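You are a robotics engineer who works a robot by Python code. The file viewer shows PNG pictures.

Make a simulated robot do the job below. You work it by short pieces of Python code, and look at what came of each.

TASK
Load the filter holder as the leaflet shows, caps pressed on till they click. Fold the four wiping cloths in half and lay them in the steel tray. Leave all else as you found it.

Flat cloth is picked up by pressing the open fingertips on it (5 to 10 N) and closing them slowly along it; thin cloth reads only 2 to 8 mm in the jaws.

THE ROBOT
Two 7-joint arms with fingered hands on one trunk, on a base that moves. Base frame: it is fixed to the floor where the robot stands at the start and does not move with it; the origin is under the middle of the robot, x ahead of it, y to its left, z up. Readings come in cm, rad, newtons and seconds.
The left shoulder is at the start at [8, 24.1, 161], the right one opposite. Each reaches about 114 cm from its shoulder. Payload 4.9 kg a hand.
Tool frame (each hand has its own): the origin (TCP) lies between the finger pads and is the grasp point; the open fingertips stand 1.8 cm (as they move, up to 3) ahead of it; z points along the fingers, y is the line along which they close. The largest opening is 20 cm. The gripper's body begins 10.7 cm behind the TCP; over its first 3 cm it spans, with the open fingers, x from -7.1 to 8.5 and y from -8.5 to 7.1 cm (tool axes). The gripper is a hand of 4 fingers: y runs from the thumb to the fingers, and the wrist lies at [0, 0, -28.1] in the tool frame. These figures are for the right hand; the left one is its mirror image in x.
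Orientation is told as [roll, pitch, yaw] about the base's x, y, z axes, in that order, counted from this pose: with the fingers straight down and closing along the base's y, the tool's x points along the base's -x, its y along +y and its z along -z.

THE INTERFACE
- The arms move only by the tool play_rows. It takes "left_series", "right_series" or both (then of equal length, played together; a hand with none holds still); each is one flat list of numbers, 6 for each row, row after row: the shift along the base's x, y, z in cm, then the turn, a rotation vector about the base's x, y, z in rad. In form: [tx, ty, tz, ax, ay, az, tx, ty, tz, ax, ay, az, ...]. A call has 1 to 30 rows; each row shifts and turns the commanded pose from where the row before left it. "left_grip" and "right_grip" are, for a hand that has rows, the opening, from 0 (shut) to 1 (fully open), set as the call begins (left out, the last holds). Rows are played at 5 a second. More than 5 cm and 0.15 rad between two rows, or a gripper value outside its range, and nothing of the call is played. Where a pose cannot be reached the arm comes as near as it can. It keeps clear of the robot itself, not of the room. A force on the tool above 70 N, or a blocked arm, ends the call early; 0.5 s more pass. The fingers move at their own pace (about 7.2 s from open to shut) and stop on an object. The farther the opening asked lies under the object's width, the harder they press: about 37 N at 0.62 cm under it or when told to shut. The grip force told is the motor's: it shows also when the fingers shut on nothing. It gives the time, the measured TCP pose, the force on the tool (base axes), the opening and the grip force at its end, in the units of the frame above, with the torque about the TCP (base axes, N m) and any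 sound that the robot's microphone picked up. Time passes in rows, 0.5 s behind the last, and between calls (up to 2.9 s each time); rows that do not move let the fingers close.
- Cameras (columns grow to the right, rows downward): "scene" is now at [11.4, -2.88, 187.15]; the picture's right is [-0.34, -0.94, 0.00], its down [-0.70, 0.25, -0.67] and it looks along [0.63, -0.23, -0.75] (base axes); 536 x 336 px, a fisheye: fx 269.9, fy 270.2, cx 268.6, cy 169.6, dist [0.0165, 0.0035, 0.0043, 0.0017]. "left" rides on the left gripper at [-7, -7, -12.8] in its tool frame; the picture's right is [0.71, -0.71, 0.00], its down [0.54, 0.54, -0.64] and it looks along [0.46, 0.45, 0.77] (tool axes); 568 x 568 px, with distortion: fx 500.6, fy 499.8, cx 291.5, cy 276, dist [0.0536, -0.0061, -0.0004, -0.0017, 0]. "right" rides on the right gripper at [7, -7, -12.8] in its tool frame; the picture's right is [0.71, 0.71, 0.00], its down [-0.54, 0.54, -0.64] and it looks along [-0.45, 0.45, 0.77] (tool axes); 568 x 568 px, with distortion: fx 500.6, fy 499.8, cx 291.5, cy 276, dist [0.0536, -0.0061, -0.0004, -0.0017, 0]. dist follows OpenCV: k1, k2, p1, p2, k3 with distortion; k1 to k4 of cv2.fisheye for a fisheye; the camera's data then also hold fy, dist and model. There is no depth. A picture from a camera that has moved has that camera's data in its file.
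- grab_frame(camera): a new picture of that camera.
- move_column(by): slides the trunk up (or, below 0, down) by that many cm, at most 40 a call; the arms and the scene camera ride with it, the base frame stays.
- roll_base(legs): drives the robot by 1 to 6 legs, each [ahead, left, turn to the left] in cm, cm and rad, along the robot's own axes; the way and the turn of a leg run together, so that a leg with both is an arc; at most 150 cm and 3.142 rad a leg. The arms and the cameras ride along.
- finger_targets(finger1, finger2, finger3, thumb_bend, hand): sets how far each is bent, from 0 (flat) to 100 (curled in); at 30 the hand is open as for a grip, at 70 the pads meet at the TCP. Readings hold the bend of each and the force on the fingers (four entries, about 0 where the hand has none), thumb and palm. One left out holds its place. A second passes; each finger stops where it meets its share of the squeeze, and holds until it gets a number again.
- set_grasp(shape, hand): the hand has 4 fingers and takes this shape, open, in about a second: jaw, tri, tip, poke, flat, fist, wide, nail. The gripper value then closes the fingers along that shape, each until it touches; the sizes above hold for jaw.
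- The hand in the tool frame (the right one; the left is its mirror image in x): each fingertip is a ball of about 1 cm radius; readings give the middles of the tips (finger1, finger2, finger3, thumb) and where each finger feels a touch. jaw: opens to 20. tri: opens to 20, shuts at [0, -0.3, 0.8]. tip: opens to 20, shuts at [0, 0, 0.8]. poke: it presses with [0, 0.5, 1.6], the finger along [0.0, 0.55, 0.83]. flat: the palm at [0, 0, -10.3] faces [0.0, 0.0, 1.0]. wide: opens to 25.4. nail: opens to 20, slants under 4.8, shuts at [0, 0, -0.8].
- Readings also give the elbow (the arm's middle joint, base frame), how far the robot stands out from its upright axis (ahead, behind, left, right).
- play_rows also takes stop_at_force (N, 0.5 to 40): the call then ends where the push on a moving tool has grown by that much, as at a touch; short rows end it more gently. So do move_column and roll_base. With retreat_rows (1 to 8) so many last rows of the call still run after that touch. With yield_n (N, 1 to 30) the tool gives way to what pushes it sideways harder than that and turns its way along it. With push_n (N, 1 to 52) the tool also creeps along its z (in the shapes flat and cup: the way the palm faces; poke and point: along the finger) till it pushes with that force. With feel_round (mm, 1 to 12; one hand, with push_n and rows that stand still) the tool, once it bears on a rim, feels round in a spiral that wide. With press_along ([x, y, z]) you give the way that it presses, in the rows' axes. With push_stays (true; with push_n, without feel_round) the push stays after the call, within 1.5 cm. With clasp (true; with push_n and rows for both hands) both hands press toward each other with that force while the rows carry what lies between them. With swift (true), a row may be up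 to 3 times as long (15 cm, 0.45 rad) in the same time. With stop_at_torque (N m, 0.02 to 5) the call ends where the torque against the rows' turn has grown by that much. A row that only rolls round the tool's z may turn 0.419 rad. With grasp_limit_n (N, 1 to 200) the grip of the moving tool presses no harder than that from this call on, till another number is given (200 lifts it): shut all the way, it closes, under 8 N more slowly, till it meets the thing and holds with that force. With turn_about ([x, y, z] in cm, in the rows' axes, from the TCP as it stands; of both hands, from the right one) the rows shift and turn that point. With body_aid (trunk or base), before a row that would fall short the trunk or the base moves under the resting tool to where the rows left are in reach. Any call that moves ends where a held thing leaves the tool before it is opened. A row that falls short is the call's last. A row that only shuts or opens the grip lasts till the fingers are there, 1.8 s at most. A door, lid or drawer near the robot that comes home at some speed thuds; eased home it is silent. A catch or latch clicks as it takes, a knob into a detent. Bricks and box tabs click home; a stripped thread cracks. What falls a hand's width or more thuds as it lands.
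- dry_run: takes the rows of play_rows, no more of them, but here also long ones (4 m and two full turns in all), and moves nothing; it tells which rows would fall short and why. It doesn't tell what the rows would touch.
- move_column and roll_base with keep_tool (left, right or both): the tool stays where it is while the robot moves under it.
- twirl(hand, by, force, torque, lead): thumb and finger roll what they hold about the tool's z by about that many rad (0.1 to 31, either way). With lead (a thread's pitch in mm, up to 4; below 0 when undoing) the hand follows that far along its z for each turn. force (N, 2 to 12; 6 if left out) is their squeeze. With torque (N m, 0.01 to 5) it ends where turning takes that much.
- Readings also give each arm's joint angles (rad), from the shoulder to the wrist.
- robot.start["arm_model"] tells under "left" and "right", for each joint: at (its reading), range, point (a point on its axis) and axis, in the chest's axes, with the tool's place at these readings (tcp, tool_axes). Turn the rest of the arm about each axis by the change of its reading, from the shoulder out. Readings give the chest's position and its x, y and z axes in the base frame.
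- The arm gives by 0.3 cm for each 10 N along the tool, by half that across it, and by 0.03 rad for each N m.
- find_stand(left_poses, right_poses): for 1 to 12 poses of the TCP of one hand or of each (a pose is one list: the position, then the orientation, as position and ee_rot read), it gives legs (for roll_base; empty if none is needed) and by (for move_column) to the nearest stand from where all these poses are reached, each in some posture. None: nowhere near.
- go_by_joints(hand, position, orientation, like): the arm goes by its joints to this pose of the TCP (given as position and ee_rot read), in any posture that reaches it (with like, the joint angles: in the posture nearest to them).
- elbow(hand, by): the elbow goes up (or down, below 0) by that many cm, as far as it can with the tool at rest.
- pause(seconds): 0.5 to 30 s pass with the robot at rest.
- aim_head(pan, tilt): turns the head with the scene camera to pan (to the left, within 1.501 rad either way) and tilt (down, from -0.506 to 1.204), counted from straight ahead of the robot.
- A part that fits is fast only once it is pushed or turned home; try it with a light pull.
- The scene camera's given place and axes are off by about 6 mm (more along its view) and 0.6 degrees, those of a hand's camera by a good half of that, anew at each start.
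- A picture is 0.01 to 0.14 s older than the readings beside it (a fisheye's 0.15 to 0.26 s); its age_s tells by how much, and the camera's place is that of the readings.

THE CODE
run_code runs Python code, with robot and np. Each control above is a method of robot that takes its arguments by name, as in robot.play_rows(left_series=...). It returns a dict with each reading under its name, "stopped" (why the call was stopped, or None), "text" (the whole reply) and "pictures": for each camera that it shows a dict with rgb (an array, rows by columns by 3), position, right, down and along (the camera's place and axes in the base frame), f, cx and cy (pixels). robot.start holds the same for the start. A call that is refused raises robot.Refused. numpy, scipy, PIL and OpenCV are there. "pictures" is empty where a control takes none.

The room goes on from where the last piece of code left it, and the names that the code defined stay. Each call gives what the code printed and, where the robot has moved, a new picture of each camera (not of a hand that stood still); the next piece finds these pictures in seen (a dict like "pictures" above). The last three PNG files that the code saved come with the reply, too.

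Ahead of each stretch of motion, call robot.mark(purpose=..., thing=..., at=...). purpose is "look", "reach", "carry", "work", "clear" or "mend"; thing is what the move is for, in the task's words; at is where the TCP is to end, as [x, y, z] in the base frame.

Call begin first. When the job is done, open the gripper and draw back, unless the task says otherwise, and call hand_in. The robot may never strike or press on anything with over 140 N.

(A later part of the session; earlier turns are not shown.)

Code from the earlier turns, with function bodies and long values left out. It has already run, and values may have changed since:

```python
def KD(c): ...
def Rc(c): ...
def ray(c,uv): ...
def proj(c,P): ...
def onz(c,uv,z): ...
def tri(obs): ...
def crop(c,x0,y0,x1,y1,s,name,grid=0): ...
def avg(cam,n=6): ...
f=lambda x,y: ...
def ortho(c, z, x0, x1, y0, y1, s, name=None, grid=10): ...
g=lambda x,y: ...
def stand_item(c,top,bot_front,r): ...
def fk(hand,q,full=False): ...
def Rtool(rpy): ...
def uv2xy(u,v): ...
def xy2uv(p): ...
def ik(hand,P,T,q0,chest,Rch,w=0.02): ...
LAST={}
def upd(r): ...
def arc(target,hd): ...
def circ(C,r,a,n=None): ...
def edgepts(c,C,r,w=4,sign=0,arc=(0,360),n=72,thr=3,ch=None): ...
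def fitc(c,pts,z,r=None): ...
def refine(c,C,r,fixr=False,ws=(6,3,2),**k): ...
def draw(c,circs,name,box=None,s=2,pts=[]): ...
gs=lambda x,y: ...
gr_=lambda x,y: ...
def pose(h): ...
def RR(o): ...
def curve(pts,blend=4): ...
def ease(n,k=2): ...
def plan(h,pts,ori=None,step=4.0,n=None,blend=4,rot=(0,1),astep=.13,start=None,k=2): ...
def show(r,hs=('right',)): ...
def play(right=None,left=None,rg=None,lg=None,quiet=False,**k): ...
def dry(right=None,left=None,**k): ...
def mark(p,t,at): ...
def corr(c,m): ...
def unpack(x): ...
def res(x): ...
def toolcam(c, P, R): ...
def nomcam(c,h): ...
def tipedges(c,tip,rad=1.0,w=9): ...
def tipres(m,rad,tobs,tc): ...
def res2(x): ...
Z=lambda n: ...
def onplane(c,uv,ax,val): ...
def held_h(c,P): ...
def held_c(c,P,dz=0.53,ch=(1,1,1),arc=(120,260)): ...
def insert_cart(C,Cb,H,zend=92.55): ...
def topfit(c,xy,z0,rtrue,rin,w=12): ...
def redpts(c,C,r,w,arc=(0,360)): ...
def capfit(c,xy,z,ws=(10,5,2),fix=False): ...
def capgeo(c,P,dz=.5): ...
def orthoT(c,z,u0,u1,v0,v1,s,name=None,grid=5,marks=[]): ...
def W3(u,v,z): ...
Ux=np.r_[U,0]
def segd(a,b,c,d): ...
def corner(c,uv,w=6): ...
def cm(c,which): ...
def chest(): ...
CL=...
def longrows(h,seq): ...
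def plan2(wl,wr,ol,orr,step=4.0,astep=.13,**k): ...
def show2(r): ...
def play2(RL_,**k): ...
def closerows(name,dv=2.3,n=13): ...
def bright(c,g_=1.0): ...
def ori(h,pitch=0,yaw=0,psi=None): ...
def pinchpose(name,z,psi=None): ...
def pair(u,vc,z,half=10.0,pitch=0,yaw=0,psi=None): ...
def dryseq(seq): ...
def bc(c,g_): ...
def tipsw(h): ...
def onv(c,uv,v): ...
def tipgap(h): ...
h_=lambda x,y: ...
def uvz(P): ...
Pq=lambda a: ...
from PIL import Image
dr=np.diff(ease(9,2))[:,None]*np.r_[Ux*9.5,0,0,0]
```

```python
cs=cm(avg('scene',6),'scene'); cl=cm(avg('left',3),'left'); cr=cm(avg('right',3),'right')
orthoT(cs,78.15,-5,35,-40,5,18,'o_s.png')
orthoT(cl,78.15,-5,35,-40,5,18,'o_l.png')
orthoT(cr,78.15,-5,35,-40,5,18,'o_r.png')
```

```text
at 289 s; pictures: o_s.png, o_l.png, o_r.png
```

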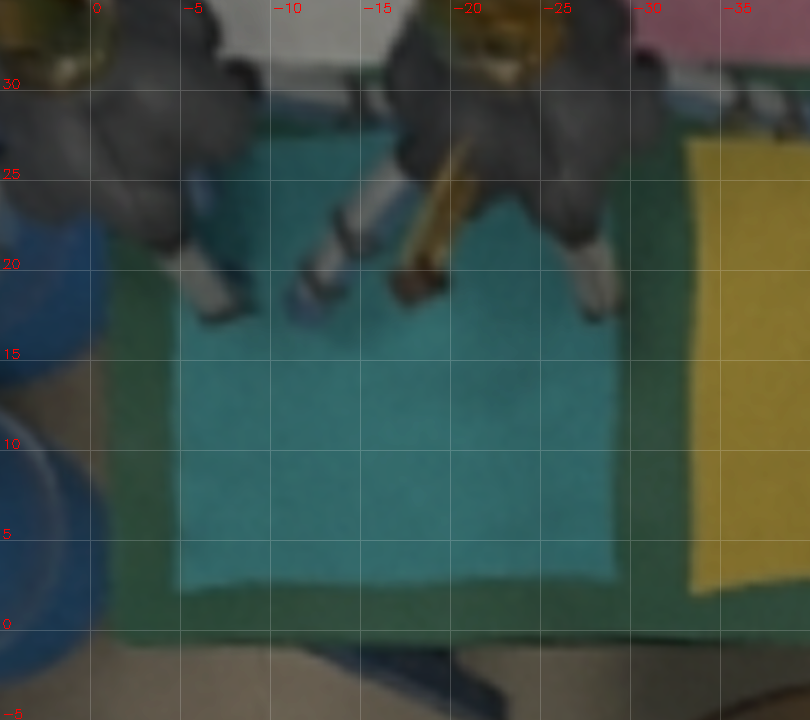

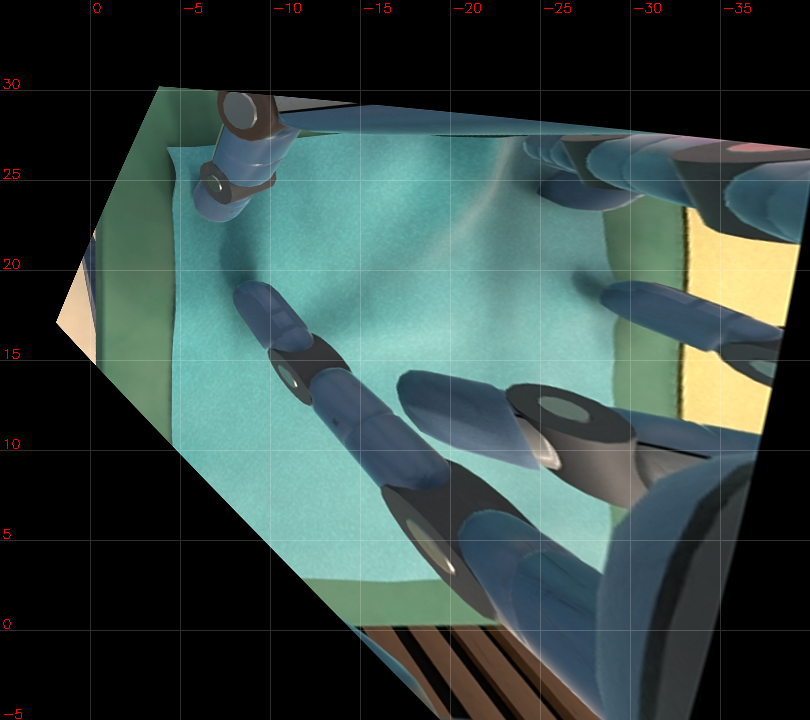

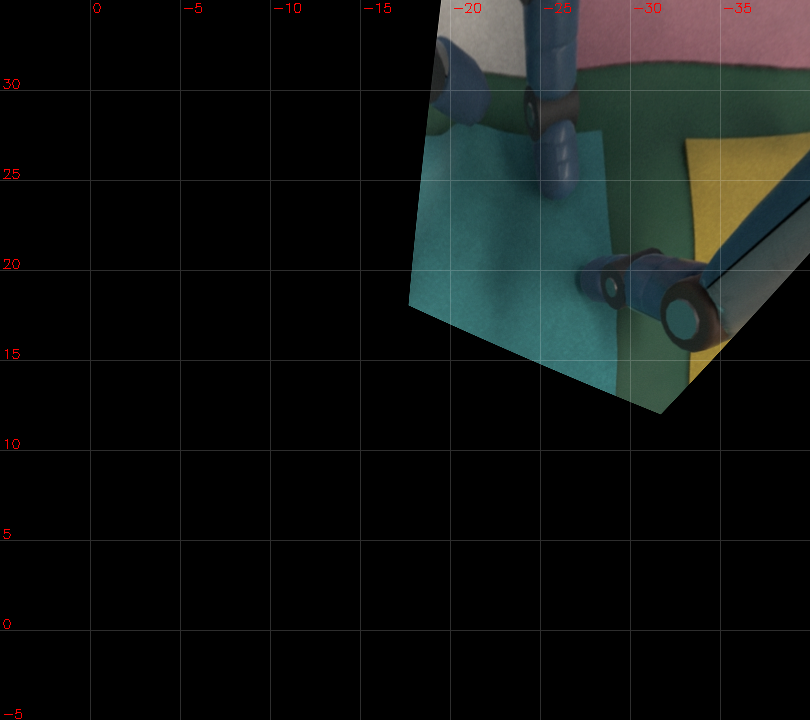

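```python
CL['teal']=((14.65,-7.0),(15.25,-26.8))
(PL,RL),(PR,RR_)=pinchpose('teal',80.4)[0]
pl=pose('left')[0]; pr=pose('right')[0]
up=np.array([0,0,1.])
rows=plan2([pl+2.2*up,PL+2.0*up,PL],[pr+2.2*up,PR+2.0*up,PR],RL,RR_,step=1.6,blend=1.5)
print(len(rows[0]))
mark('reach','teal wiping cloth',PR)
r=play2(rows,rg=5,lg=5)
r=play2((Z(8),Z(8)),push_n=7.5)
for h in('left','right'): print(h,np.round([uvz(t) for t in tipsw(h)[[1,3]]],2).tolist())
```

```text
9
t 291.4 stopped: None
  left uv [14.86 -6.92] z 80.12 F [-0.3, -0.8, 0.1] open 5.02 grip 0.0 ff [0.0, 0.0, 0.0, 0.0, 0.0, 0.0] 
     tips [[-14.4, 0.04, -1.28], [0.07, 3.44, 0.74], [14.62, 0.0, -1.34], [0.01, -3.48, 0.84]] touch None q [ 1.41  1.21 -2.36  2.06  0.82 -1.13 -1.88]
  right uv [ 15.36 -26.85] z 80.07 F [-0.3, -0.1, 0.8] open 5.09 grip 0.0 ff [0.0, 0.0, 0.0, 0.1, 0.0, 0.0] 
     tips [[14.64, 0.05, -1.27], [-0.1, 3.4, 0.8], [-14.46, 0.04, -1.24], [0.04, -3.47, 0.79]] touch None q [ 0.15  0.79 -1.77  1.65  0.77 -1.49  1.33]
t 293.3 stopped: None
  left uv [14.93 -6.92] z 80.0 F [0.0, 0.8, 7.5] open 4.98 grip 0.1 ff [0.0, 0.1, 0.0, 0.0, 0.0, 0.0] 
     tips [[-14.4, 0.04, -1.28], [0.07, 3.44, 0.74], [14.62, 0.0, -1.34], [-0.02, -3.39, 0.78]] touch None q [ 1.41  1.21 -2.36  2.05  0.81 -1.13 -1.88]
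  right uv [ 15.35 -26.86] z 80.01 F [-0.4, -0.2, 7.4] open 4.85 grip 0.1 ff [0.0, 0.0, 0.0, 0.0, 0.1, 0.1] 
     tips [[14.64, 0.05, -1.27], [-0.01, 3.38, 0.86], [-14.46, 0.04, -1.24], [0.01, -3.42, 0.74]] touch None q [ 0.15  0.79 -1.77  1.64  0.77 -1.49  1.32]
left [[11.66, -7.98, 79.26], [18.17, -5.93, 79.22]]
right [[18.6, -25.93, 79.14], [12.06, -27.8, 79.28]]
at 293 s; pictures: scene, right, left
```

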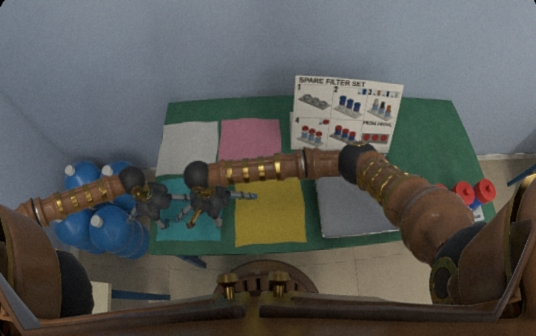

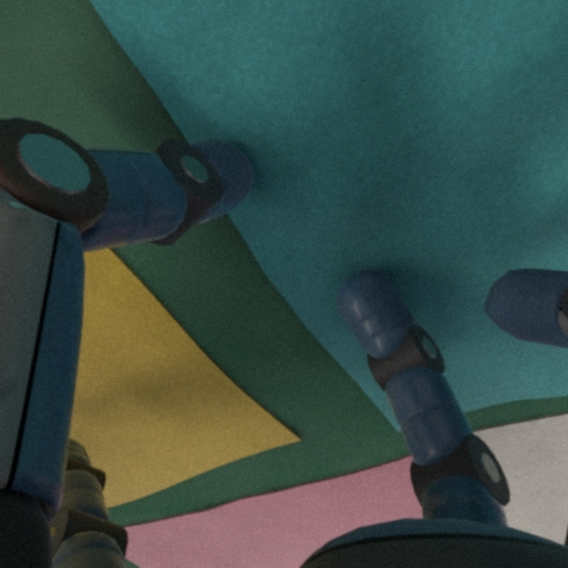

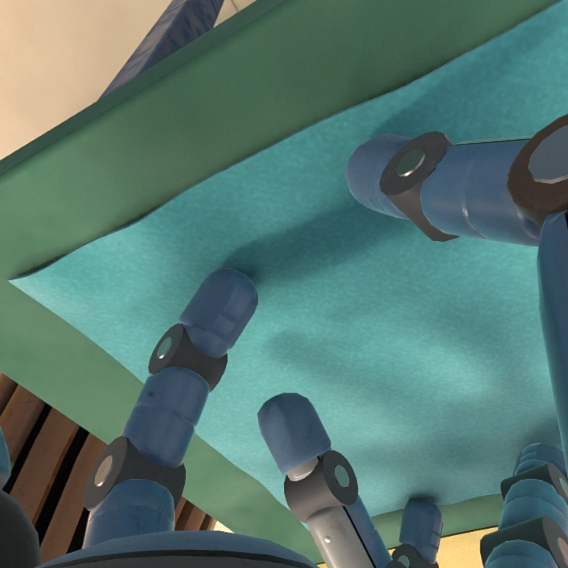

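```python
mark('work','teal wiping cloth',pose('right')[0])
cl_rows=np.r_[np.tile([0,0,-0.05,0,0,0],(5,1)),Z(7)]
r=play2((cl_rows,cl_rows),rg=0,lg=0,push_n=8,grasp_limit_n=10)
for h in('left','right'): print(h,tipgap(h),np.round([uvz(t) for t in tipsw(h)[[1,3]]],2).tolist())
```

```text
t 294.8 stopped: stopped in row 1 (left hand): the held thing left the tool; the commanded pose is now the measured one
  left uv [14.83 -6.98] z 79.93 F [-1.3, -1.5, 6.9] open 3.09 grip 0.1 ff [0.0, 2.7, 0.1, 0.0, 2.2, 0.0] 
     tips [[-14.05, -0.01, -0.9], [-0.05, 2.55, 0.77], [14.58, -0.02, -1.25], [-0.01, -2.55, 0.8]] touch [None, [0.04, 2.34, 1.94], None, [0.01, -2.59, 1.92]] q [ 1.41  1.21 -2.36  2.05  0.81 -1.13 -1.88]
  right uv [ 15.38 -26.87] z 79.74 F [0.0, 0.6, 0.3] open 3.38 grip 10.2 ff [0.0, 0.1, 0.0, 0.0, 0.1, 0.0] 
     tips [[12.54, 0.01, 0.16], [-0.01, 1.46, 0.14], [-13.04, -0.02, -0.01], [0.03, -1.94, 0.44]] touch None q [ 0.15  0.79 -1.77  1.64  0.77 -1.48  1.32]
  > stopped in row 1 (left hand): the held thing left the tool; the commanded pose is now the measured one
left 5.100245092149984 [[12.37, -7.66, 79.17], [17.27, -6.24, 79.12]]
right 3.4134440086223763 [[16.79, -26.47, 79.6], [13.51, -27.39, 79.3]]
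at 295 s; pictures: scene, right, left
```

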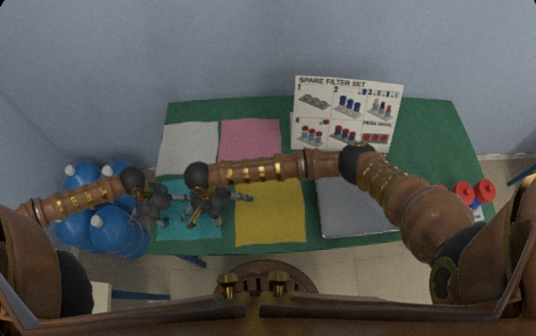

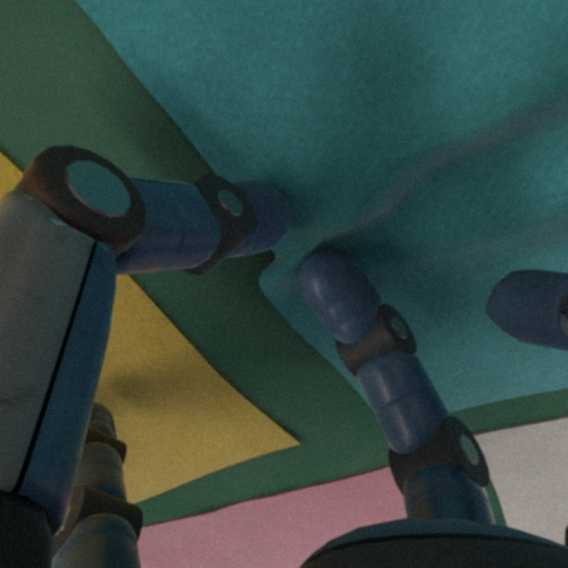

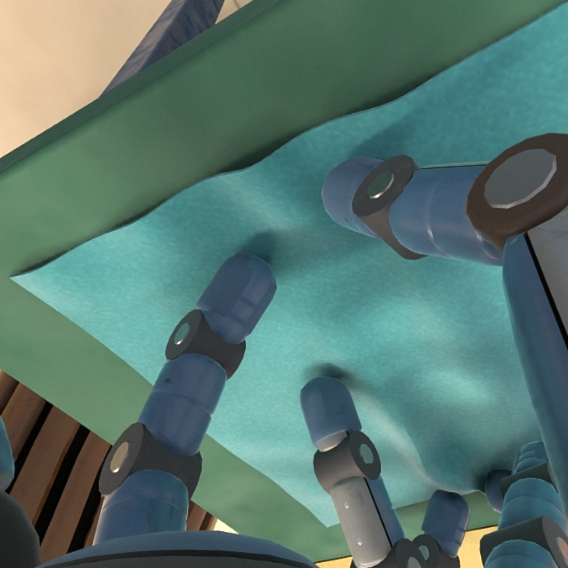

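```python
g=robot.grab_frame(camera='right')
print(g['text'][:3000])
```

```text
taken
at 296 s; pictures: none, as the robot has not moved
```

```python
cl_rows=np.r_[np.tile([0,0,-0.02,0,0,0],(3,1)),Z(6)]
r=play2((cl_rows,cl_rows),rg=0,lg=0,push_n=7,grasp_limit_n=10)
for h in('left','right'): print(h,tipgap(h),np.round([uvz(t) for t in tipsw(h)[[1,3]]],2).tolist())
```

```text
t 298.1 stopped: None
  left uv [14.89 -7.01] z 80.26 F [-1.6, 0.5, 7.6] open 0.0 grip 9.9 ff [0.1, 4.9, 0.1, 0.0, 0.0, 0.1] 
     tips [[-11.68, 0.02, 0.58], [-0.11, 1.52, 1.1], [12.89, 0.07, 0.09], [0.0, -0.29, 0.95]] touch [None, [0.17, 1.47, 2.35], None, None] q [ 1.41  1.22 -2.36  2.05  0.82 -1.13 -1.88]
  right uv [ 15.35 -26.88] z 79.54 F [-0.9, -0.5, 7.5] open 1.79 grip 9.5 ff [0.0, 0.0, 0.1, 0.0, 2.1, 0.0] 
     tips [[11.63, 0.07, 0.62], [-0.08, 0.82, 0.19], [-12.96, 0.03, 0.0], [0.01, -1.2, 0.41]] touch [None, None, None, [-0.14, -1.18, 1.52]] q [ 0.16  0.78 -1.77  1.64  0.76 -1.47  1.32]
left 1.8195329070945654 [[13.39, -7.34, 79.17], [15.16, -6.92, 79.31]]
right 2.033937068839643 [[16.16, -26.73, 79.35], [14.19, -27.21, 79.13]]
at 298 s; pictures: scene, right, left
```

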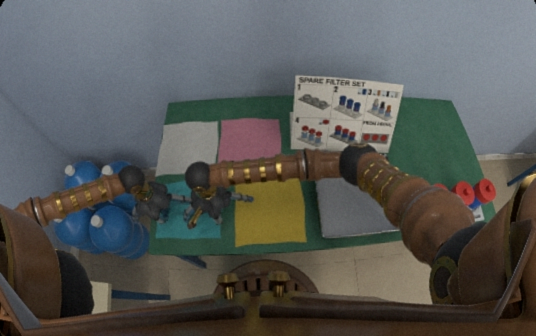

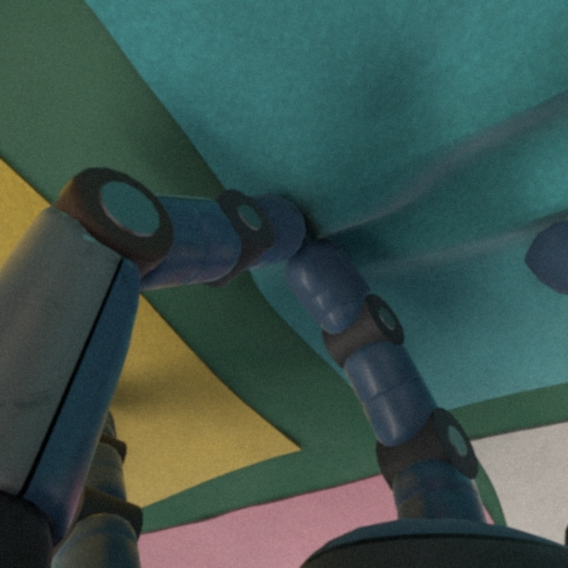

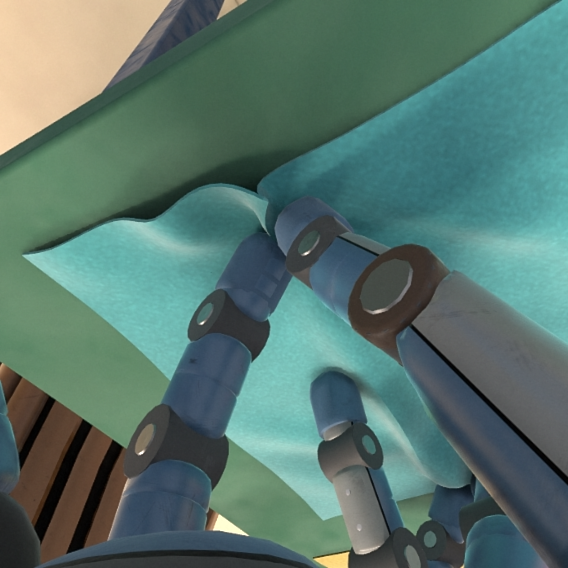

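```python
cl=avg('left',6); cr=avg('right',6)
Image.fromarray(cl['rgb'][110:370,130:390]).resize((910,910),Image.LANCZOS).save('zl.png')
Image.fromarray(np.clip(cr['rgb'][110:370,180:440]*1.8,0,255).astype(np.uint8)).resize((910,910),Image.LANCZOS).save('zr.png')
print(robot.start.keys())
```

```text
dict_keys(['stopped', 'text', 'clock', 'left_position', 'left_ee_rot', 'left_wrist_force', 'left_ft_torque', 'left_opening', 'left_grip_force', 'left_shape', 'left_bend', 'left_finger forces', 'left_fingertips', 'left_joint angles', 'left_elbow', 'right_position', 'right_ee_rot', 'right_wrist_force', 'right_ft_torque', 'right_opening', 'right_grip_force', 'right_shape', 'right_bend', 'right_finger forces', 'right_fingertips', 'right_joint angles', 'right_elbow', 'trunk travel left (down, up)', 'robot x, y, heading', 'stands out', 'chest position', 'chest axes', 'head pan, tilt', 'pictures', 'arm_model'])
at 298 s; pictures: zl.png, zr.png
```

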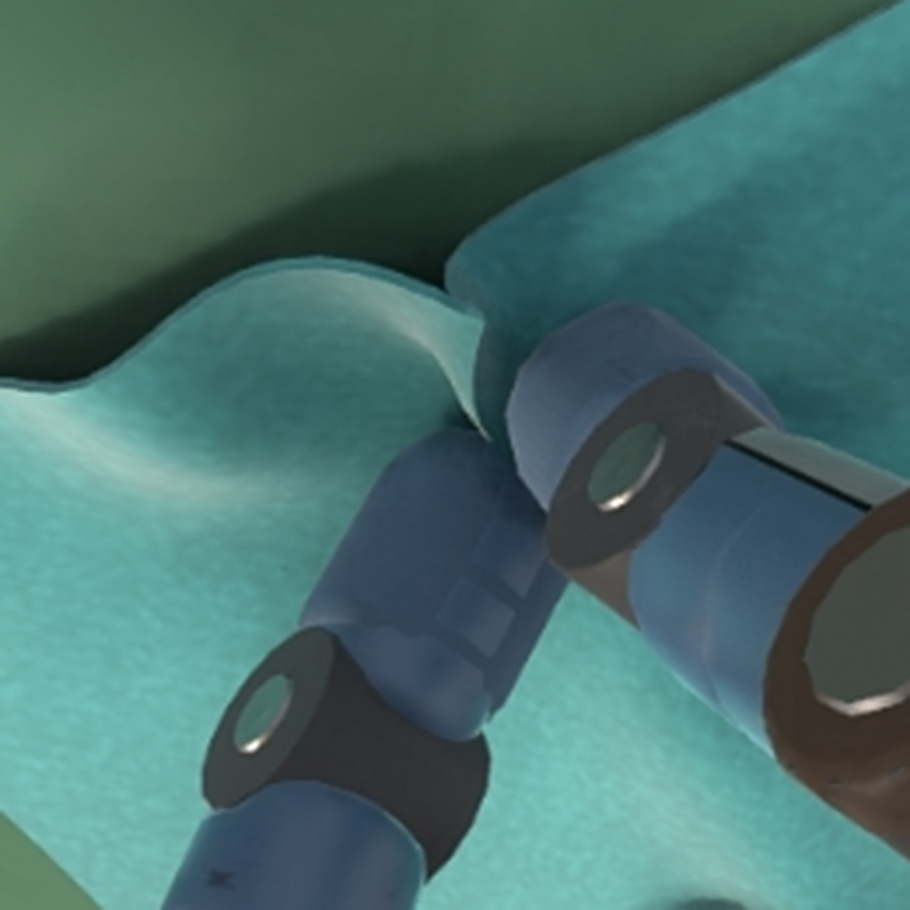

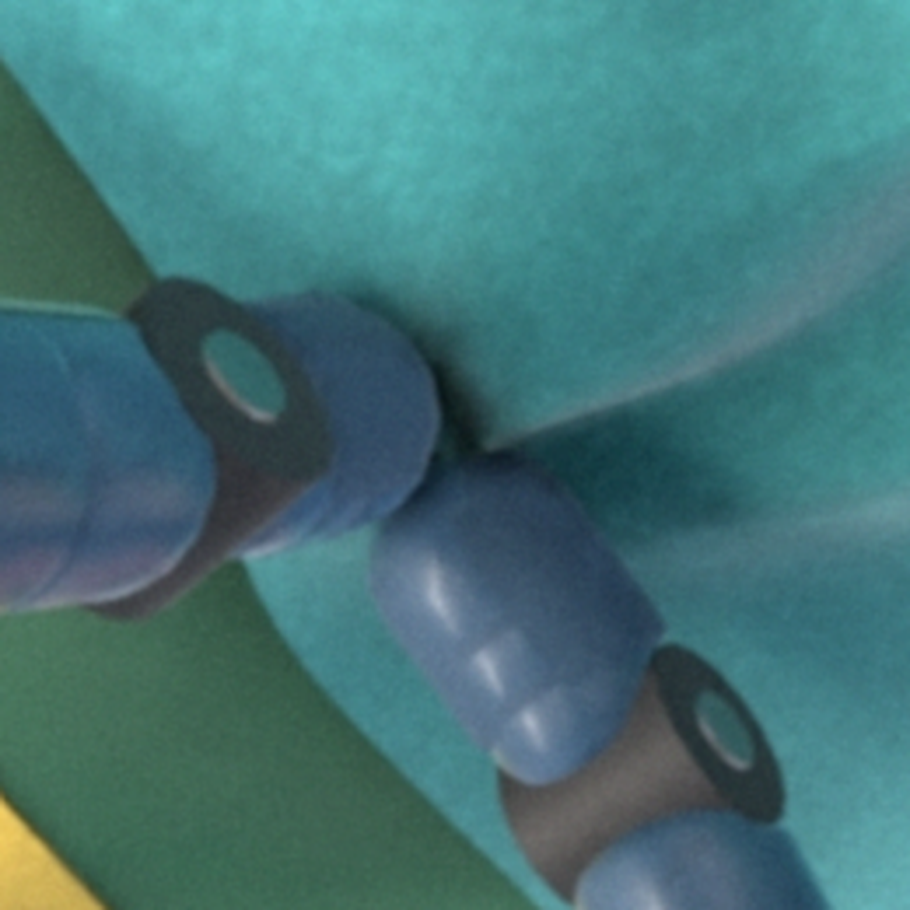

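```python
mark('mend','teal wiping cloth',pose('left')[0]+2*up)
lr=np.tile([0,0,0.5,0,0,0],(4,1))
r=play2((lr,lr))
for h in('left','right'): print(h,tipgap(h),np.round([uvz(t) for t in tipsw(h)[[1,3]]],2).tolist())
```

```text
t 299.3 stopped: None
  left uv [14.82 -6.98] z 82.04 F [-0.2, -1.0, 0.9] open 0.0 grip 9.9 ff [0.0, 0.0, 0.1, 0.0, 0.0, 0.0] 
     tips [[-11.62, 0.08, 0.61], [-0.11, 1.52, 1.1], [12.95, 0.0, 0.02], [0.0, -0.29, 0.95]] touch None q [ 1.41  1.24 -2.35  2.1   0.84 -1.15 -1.87]
  right uv [ 15.37 -26.83] z 81.3 F [0.4, 0.4, -0.5] open 1.79 grip 9.7 ff [0.0, 0.0, 0.0, 0.1, 0.0, 0.0] 
     tips [[11.63, 0.07, 0.62], [-0.08, 0.82, 0.19], [-12.96, 0.03, 0.0], [0.01, -1.2, 0.41]] touch None q [ 0.16  0.79 -1.76  1.67  0.77 -1.51  1.33]
left 1.8195329070945654 [[13.33, -7.31, 80.95], [15.1, -6.9, 81.09]]
right 2.033937068839643 [[16.18, -26.67, 81.11], [14.21, -27.16, 80.89]]
at 299 s; pictures: scene, right, left
```

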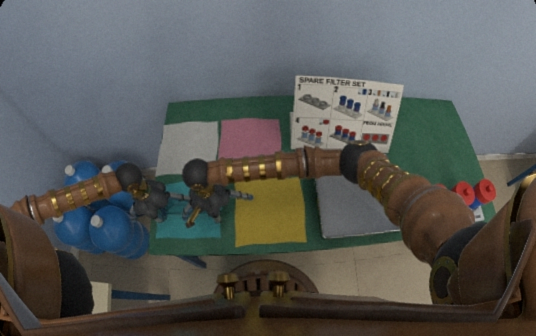

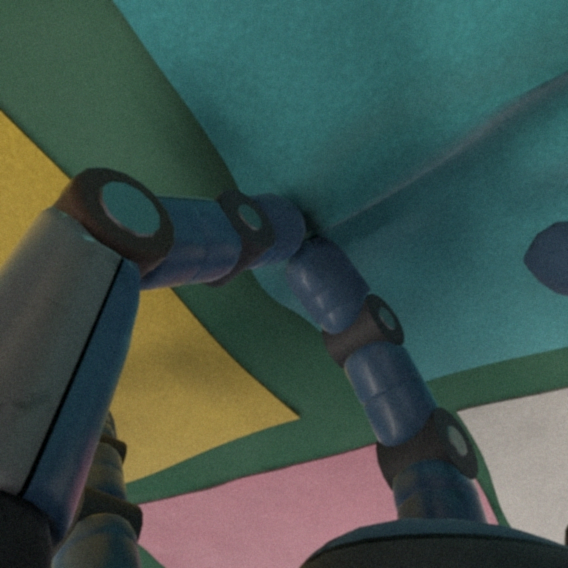

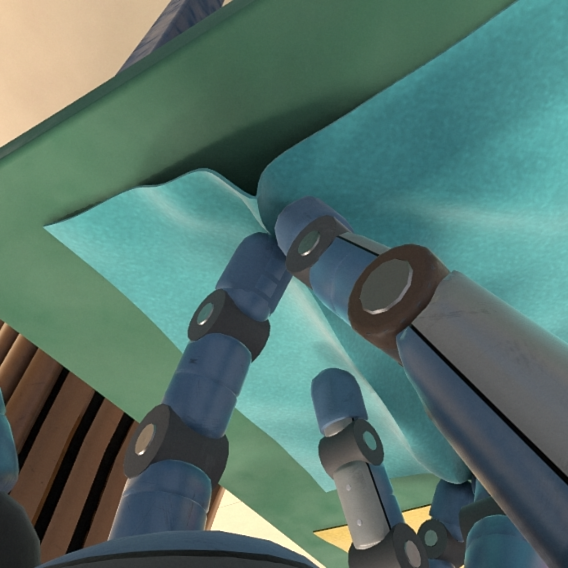

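```python
mark('work','teal wiping cloth',pose('right')[0]+4.7*up)
lr=np.tile([0,0,0.8,0,0,0],(5,1)); rr=np.tile([0,0,0.94,0,0,0],(5,1))
r=play2((rr,lr))
for h in('left','right'): print(h,tipgap(h),np.round([uvz(t) for t in tipsw(h)[[1,3]]],2).tolist())
```

```text
t 300.6 stopped: None
  left uv [14.83 -6.93] z 86.05 F [-0.6, -0.5, 1.3] open 0.0 grip 9.4 ff [0.0, 0.0, 0.0, 0.0, 0.0, 0.0] 
     tips [[-11.62, 0.08, 0.61], [-0.11, 1.52, 1.1], [12.95, 0.0, 0.02], [0.0, -0.29, 0.95]] touch None q [ 1.42  1.3  -2.3   2.18  0.88 -1.19 -1.85]
  right uv [ 15.35 -26.87] z 86.02 F [0.3, 0.1, -0.9] open 1.79 grip 9.6 ff [0.0, 0.1, 0.1, 0.0, 0.0, 0.0] 
     tips [[11.63, 0.07, 0.62], [-0.08, 0.82, 0.19], [-12.96, 0.03, 0.0], [0.01, -1.2, 0.41]] touch None q [ 0.17  0.83 -1.72  1.76  0.81 -1.59  1.36]
left 1.8195329070945654 [[13.34, -7.26, 84.95], [15.1, -6.84, 85.1]]
right 2.033937068839643 [[16.16, -26.71, 85.83], [14.2, -27.19, 85.61]]
at 301 s; pictures: scene, right, left
```

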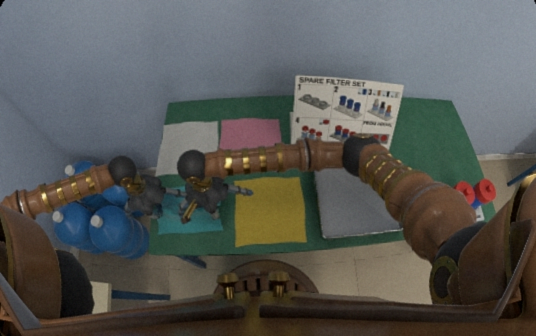

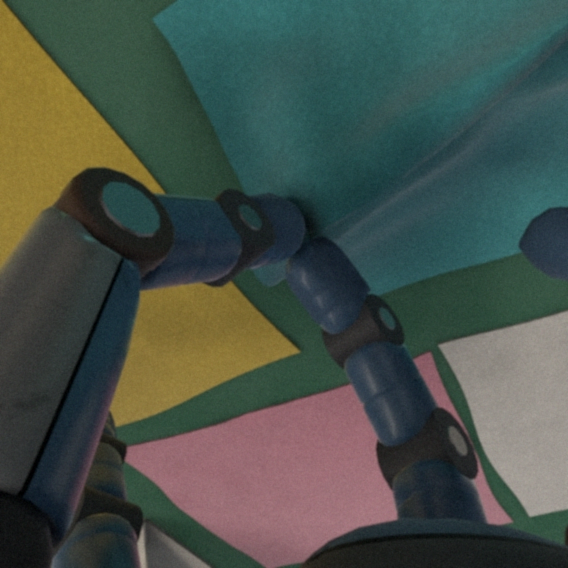

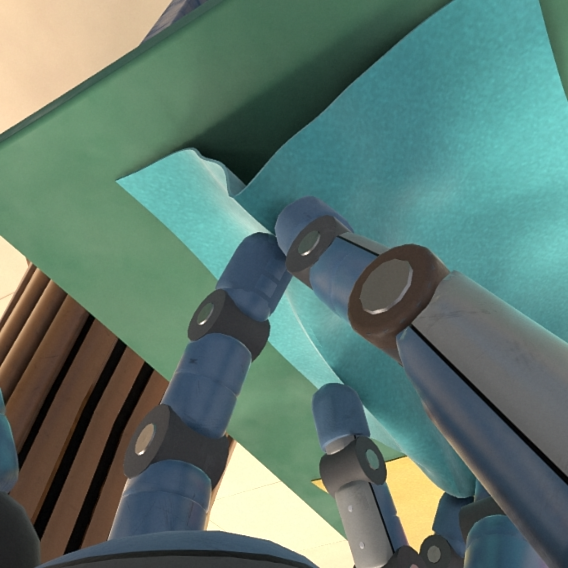

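```python
cs=cm(avg('scene',8),'scene'); cl=cm(avg('left',4),'left'); cr=cm(avg('right',4),'right')
Image.fromarray(np.clip(cs['rgb'][150:260,120:270]*1.7,0,255).astype(np.uint8)).resize((1050,770),Image.LANCZOS).save('zs.png')
Image.fromarray(cl['rgb'][110:370,130:390]).resize((910,910),Image.LANCZOS).save('zl.png')
for z in (79,80,81,82,83,84,85): print(z,np.round(uvz(onz(cl,(242,195),z)),1),np.round(proj(cs,onz(cl,(242,195),z)),1))
for nm,px in(('NL',(117,180)),('FL',(540,-5))): print(nm,np.round(uvz(onz(cl,px,78.2)),1))
print('NR',np.round(uvz(onz(cr,(154,18),78.2)),1))
```

```text
79 [11.9 -7.3 79. ] [164.9 220.2]
80 [12.3 -6.9 80. ] [162.9 218.4]
81 [12.7 -6.4 81. ] [160.9 216.6]
82 [13.1 -5.9 82. ] [158.9 214.8]
83 [13.5 -5.5 83. ] [156.8 212.9]
84 [13.9 -5.  84. ] [154.7 211. ]
85 [14.2 -4.5 85. ] [152.6 209.1]
NL [ 7.1 -4.3 78.2]
FL [25.3 -6.  78.2]
NR [  8.4 -29.   78.2]
at 301 s; pictures: zs.png, zl.png
```

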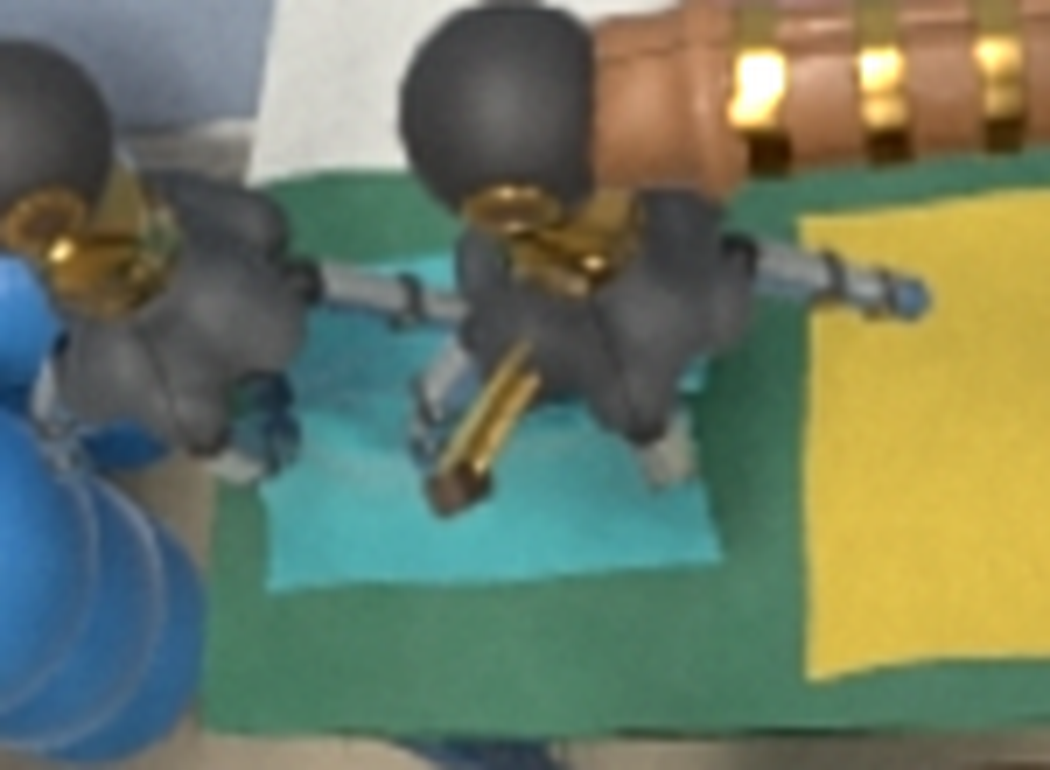

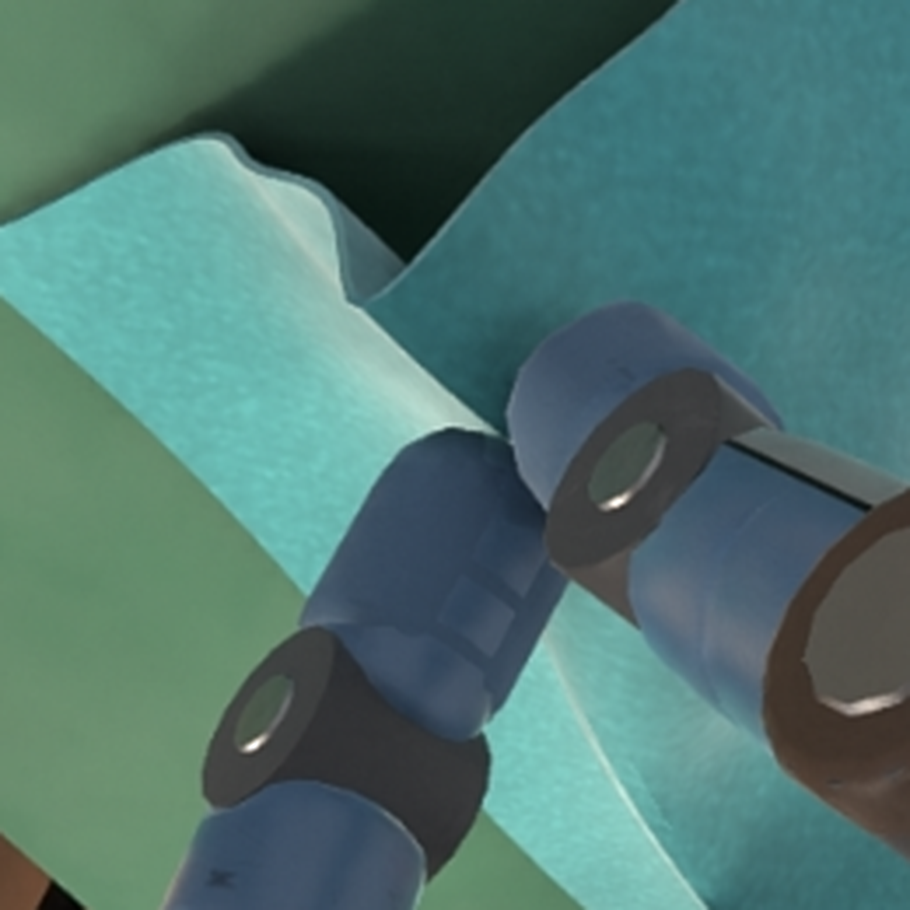

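```python
lr=np.tile([0,0,0.83,0,0,0],(3,1))
r=play(None,lr)
```

```text
t 301.8 stopped: None
  left pos [68.69 12.01 88.57] rot [0.003, 0.0, 2.002] F [-2.2, 0.1, -0.2] T [-0.12, -0.6, -0.11] open 0.0 grip 10.5 ff [0.0, 0.0, 0.0, 0.0, 0.1, 0.0] q [ 1.43  1.32 -2.27  2.23  0.92 -1.22 -1.84] elbow [41.4, 38.5, 133.5]
  > left joints allow a turn about the tool's z of: [1.571, -5.236]
at 302 s; pictures: scene, left
```

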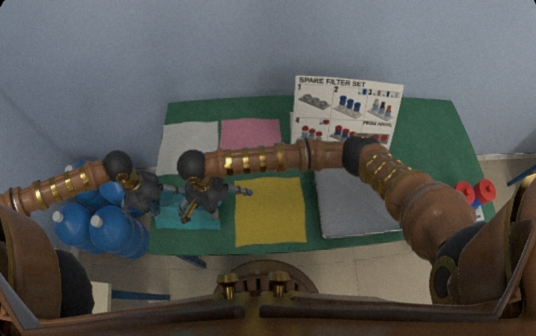

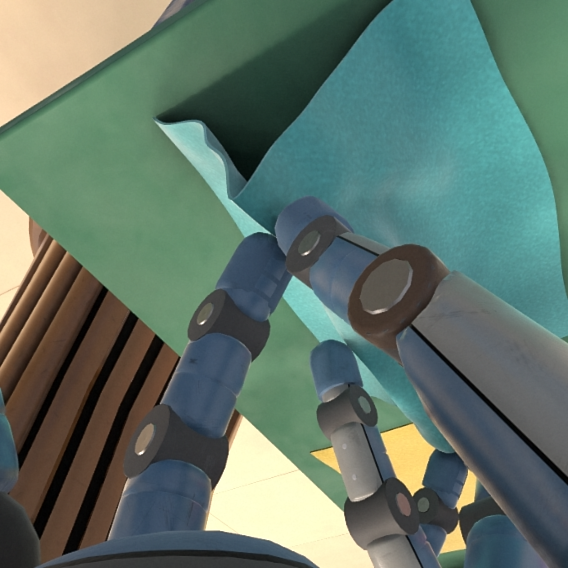

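```python
cs=cm(avg('scene',8),'scene'); cl=cm(avg('left',4),'left'); cr=cm(avg('right',4),'right')
orthoT(cs,78.15,-5,35,-40,5,18,'o_s.png')
orthoT(cl,78.15,-5,35,-40,5,18,'o_l.png')
orthoT(cr,78.15,-5,35,-40,5,18,'o_r.png')
for z in (85,86,87,88): print(z,np.round(uvz(onz(cl,(236,200),z)),1))
```

```text
85 [13.  -5.8 85. ]
86 [13.4 -5.3 86. ]
87 [13.8 -4.8 87. ]
88 [14.2 -4.4 88. ]
at 305 s; pictures: o_s.png, o_l.png, o_r.png
```

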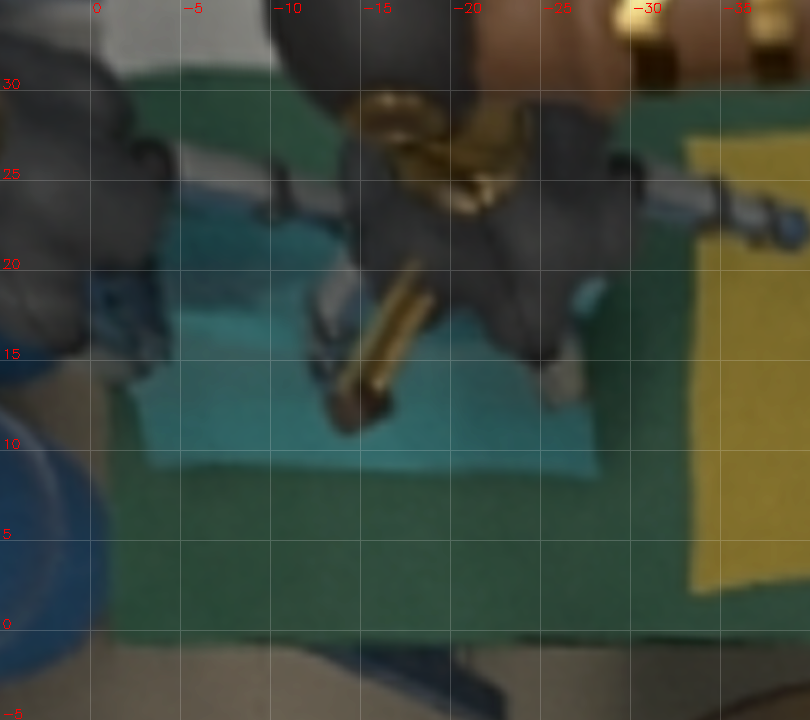

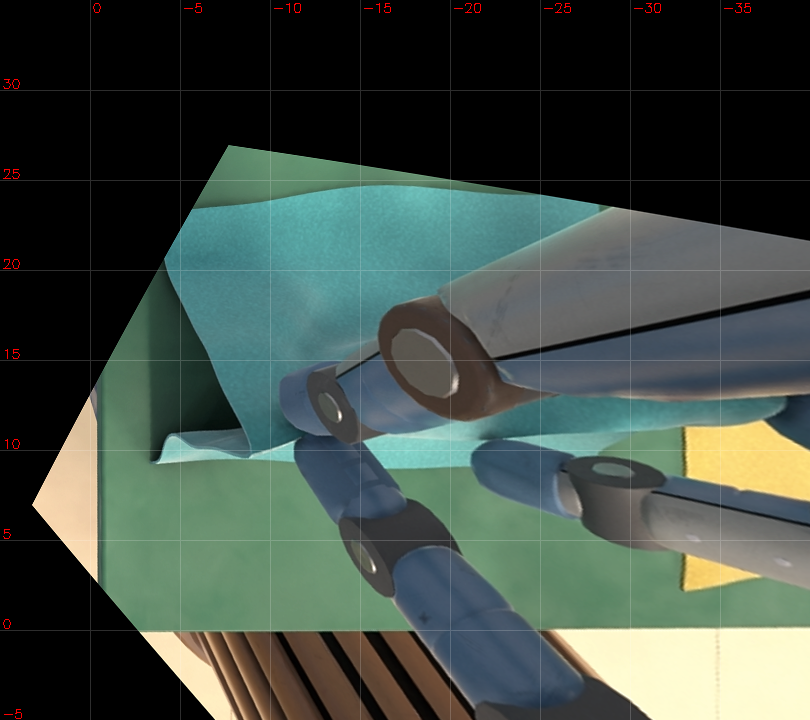

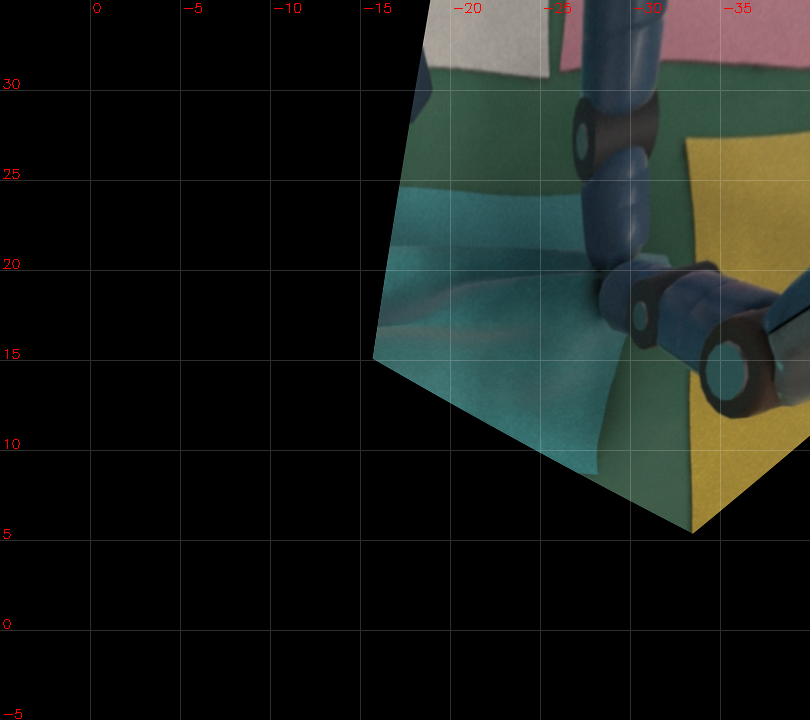

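```python
pl=pose('left')[0]; pr=pose('right')[0]
(PL,RL),(PR,RR_)=pair(31.0,-79.3,97.5,half=9.95,pitch=-0.3)
wl=[np.r_[pl[:2],98.5],PL+up*1.0,PL]; wr=[np.r_[pr[:2],98.5],PR+up*1.0,PR]
wl=[np.r_[pl[:2],98.5],PL]; wr=[np.r_[pr[:2],98.5],PR]
# lift phase and carry phase planned on one shared curve so that the spacing stays the same
def pairpath(way,n=None,step=3.5,blend=4,pit=(0,0),yaw=(0,0),half=(9.95,9.95),rot=(0,1),k=2,psi=None):
    """way: list of (u,vc,z) for the pair's middle, from the present middle; start offsets fade out over the first 25 %"""
    p0={h:pose(h) for h in('left','right')}
    m0=(p0['left'][0]+p0['right'][0])/2
    C=curve([m0]+[W3(*w) for w in way],blend); L=np.r_[0,np.cumsum(np.linalg.norm(np.diff(C,axis=0),axis=1))]
    if n is None:
        n=1
        while np.diff(ease(n,k)).max()*L[-1]>step: n+=1
    s=ease(n,k); M=np.array([np.interp(s*L[-1],L,C[:,j]) for j in range(3)]).T
    a=np.clip((s-rot[0])/(rot[1]-rot[0]),0,1)
    end=pair(*way[-1],half=half[1],pitch=pit[1],yaw=yaw[1],psi=psi); me=W3(*way[-1]); out={}
    for h,(Pe,Re) in zip(('left','right'),end):
        o0=p0[h][0]-m0; o1=Pe-me
        f=np.c_[a,a,np.clip(s*L[-1]/min(8,L[-1]),0,1)]
        P=M+o0*(1-f)+o1*f
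        rv=(Re*p0[h][1].inv()).as_rotvec()
        out[h]=np.c_[np.diff(P,axis=0),np.diff(a)[:,None]*rv]
    return out['right'],out['left']
m=uvz((pl+pr)/2)
rows=pairpath([(m[0],m[1],99.0),(31.0,-79.3,97.5)],pit=(0,-0.3),rot=(0.15,1),blend=5)
print(len(rows[0]),np.abs(rows[0][:,:3]).max(),np.linalg.norm(rows[1][:,:3],axis=1).max())
print(np.round([uvz(p) for p in pr+np.cumsum(rows[0][:,:3],0)],1))
dry(*rows)
```

```text
24 3.9161794091044726 3.37621086522276
[[ 15.4 -26.9  87.3]
 [ 15.4 -26.9  89.9]
 [ 15.4 -26.9  93.8]
 [ 15.6 -27.7  97.2]
 [ 16.3 -30.5  98.8]
 [ 17.1 -33.7  98.8]
 [ 17.9 -37.   98.8]
 [ 18.7 -40.3  98.7]
 [ 19.5 -43.5  98.6]
 [ 20.4 -46.8  98.5]
 [ 21.2 -50.1  98.4]
 [ 22.  -53.3  98.4]
 [ 22.8 -56.6  98.3]
 [ 23.6 -59.9  98.2]
 [ 24.4 -63.1  98.1]
 [ 25.3 -66.4  98. ]
 [ 26.1 -69.7  98. ]
 [ 26.9 -72.9  97.9]
 [ 27.7 -76.2  97.8]
 [ 28.5 -79.5  97.7]
 [ 29.4 -82.7  97.7]
 [ 30.2 -86.   97.6]
 [ 30.7 -88.2  97.5]
 [ 31.  -89.2  97.5]]
dry: every row is in reach
left fingertips at the last pose, as now bent (base frame): [[89.2, -37.0, 96.0], [92.5, -48.1, 96.0], [98.3, -59.5, 98.4], [94.0, -47.4, 96.6]]
right fingertips at the last pose, as now bent (base frame): [[92.0, -56.5, 96.0], [97.0, -66.9, 97.5], [101.1, -79.1, 98.5], [95.3, -67.7, 96.8]]
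at 305 s; pictures: scene
```

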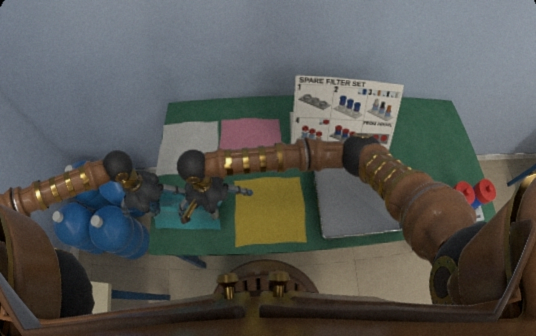

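```python
rows=pairpath([(m[0],m[1],99.0),(31.0,-79.3,97.5)],pit=(0,-0.3),rot=(0.15,1),blend=5,n=29,k=4)
mark('carry','teal wiping cloth',W3(20.5,-89.3,82.5))
r=play2(rows)
```

```text
t 311.8 stopped: None
  left uv [ 31.09 -69.3 ] z 97.46 F [-1.4, -1.4, 0.6] open 0.0 grip 9.9 ff [0.0, 0.0, 0.0, 0.0, 0.0, 0.0] 
     tips [[-11.62, 0.08, 0.61], [0.03, 1.34, 1.0], [12.95, 0.0, 0.02], [-0.08, -0.48, 1.02]] touch None q [-0.12  1.14 -1.6   1.52  0.84 -1.55 -1.21]
  right uv [ 30.92 -89.31] z 97.46 F [2.5, 0.2, 0.1] open 1.78 grip 9.9 ff [0.1, 0.0, 0.0, 0.0, 0.0, 0.1] 
     tips [[11.63, 0.07, 0.62], [-0.08, 0.82, 0.19], [-12.96, 0.03, 0.0], [0.01, -1.2, 0.41]] touch None q [ 1.51  1.36 -1.98  2.08  0.97 -1.1   0.47]
at 312 s; pictures: scene, right, left
```

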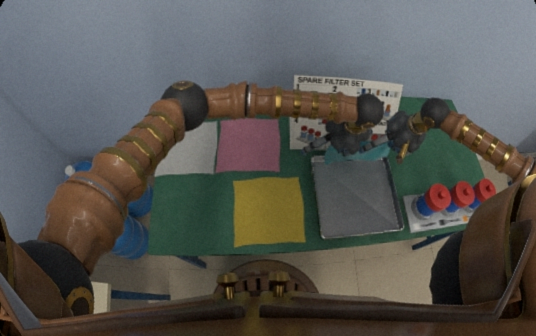

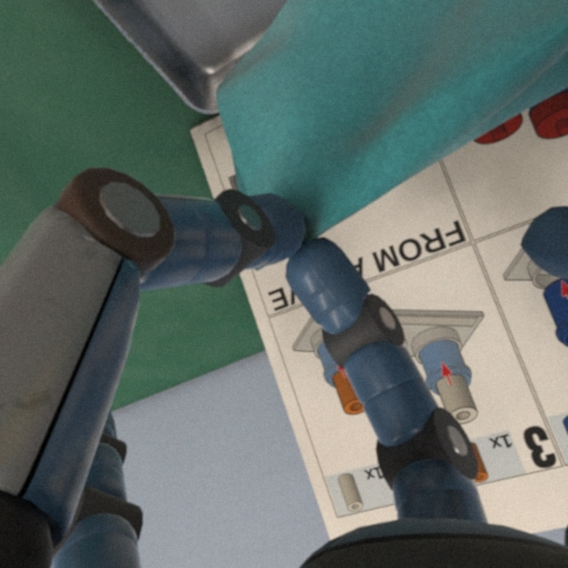

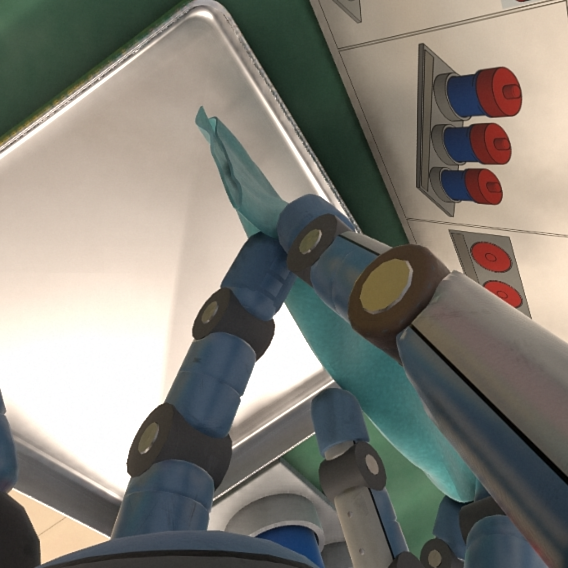

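```python
cs=cm(avg('scene',8),'scene'); cl=cm(avg('left',4),'left'); cr=cm(avg('right',4),'right')
Image.fromarray(np.clip(cs['rgb'][105:245,290:440]*1.5,0,255).astype(np.uint8)).resize((1050,980),Image.LANCZOS).save('zs.png')
Image.fromarray(cl['rgb'][80:280,150:350]).resize((1000,1000),Image.LANCZOS).save('zl.png')
for px in((202,107),(218,118),(196,121)):
    print(px,[np.round(uvz(onz(cl,px,z)),1).tolist() for z in(82,83,84,85,86,87)])
for px in((217,92),(280,15)):
    print('R',px,[np.round(uvz(onz(cr,px,z)),1).tolist() for z in(82,84,86,88,90,92)])
```

```text
(202, 107) [[31.0, -67.4, 82.0], [31.0, -67.2, 83.0], [31.0, -66.9, 84.0], [31.1, -66.7, 85.0], [31.1, -66.5, 86.0], [31.2, -66.2, 87.0]]
(218, 118) [[31.3, -68.4, 82.0], [31.4, -68.1, 83.0], [31.4, -67.8, 84.0], [31.4, -67.6, 85.0], [31.4, -67.3, 86.0], [31.5, -67.0, 87.0]]
(196, 121) [[30.3, -67.8, 82.0], [30.3, -67.5, 83.0], [30.4, -67.3, 84.0], [30.4, -67.1, 85.0], [30.5, -66.8, 86.0], [30.6, -66.6, 87.0]]
R (217, 92) [[33.8, -93.3, 82.0], [32.6, -92.6, 84.0], [31.4, -91.9, 86.0], [30.2, -91.2, 88.0], [29.0, -90.4, 90.0], [27.9, -89.7, 92.0]]
R (280, 15) [[32.1, -88.2, 82.0], [31.0, -87.9, 84.0], [30.0, -87.6, 86.0], [28.9, -87.3, 88.0], [27.9, -87.0, 90.0], [26.8, -86.7, 92.0]]
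at 314 s; pictures: zs.png, zl.png
```

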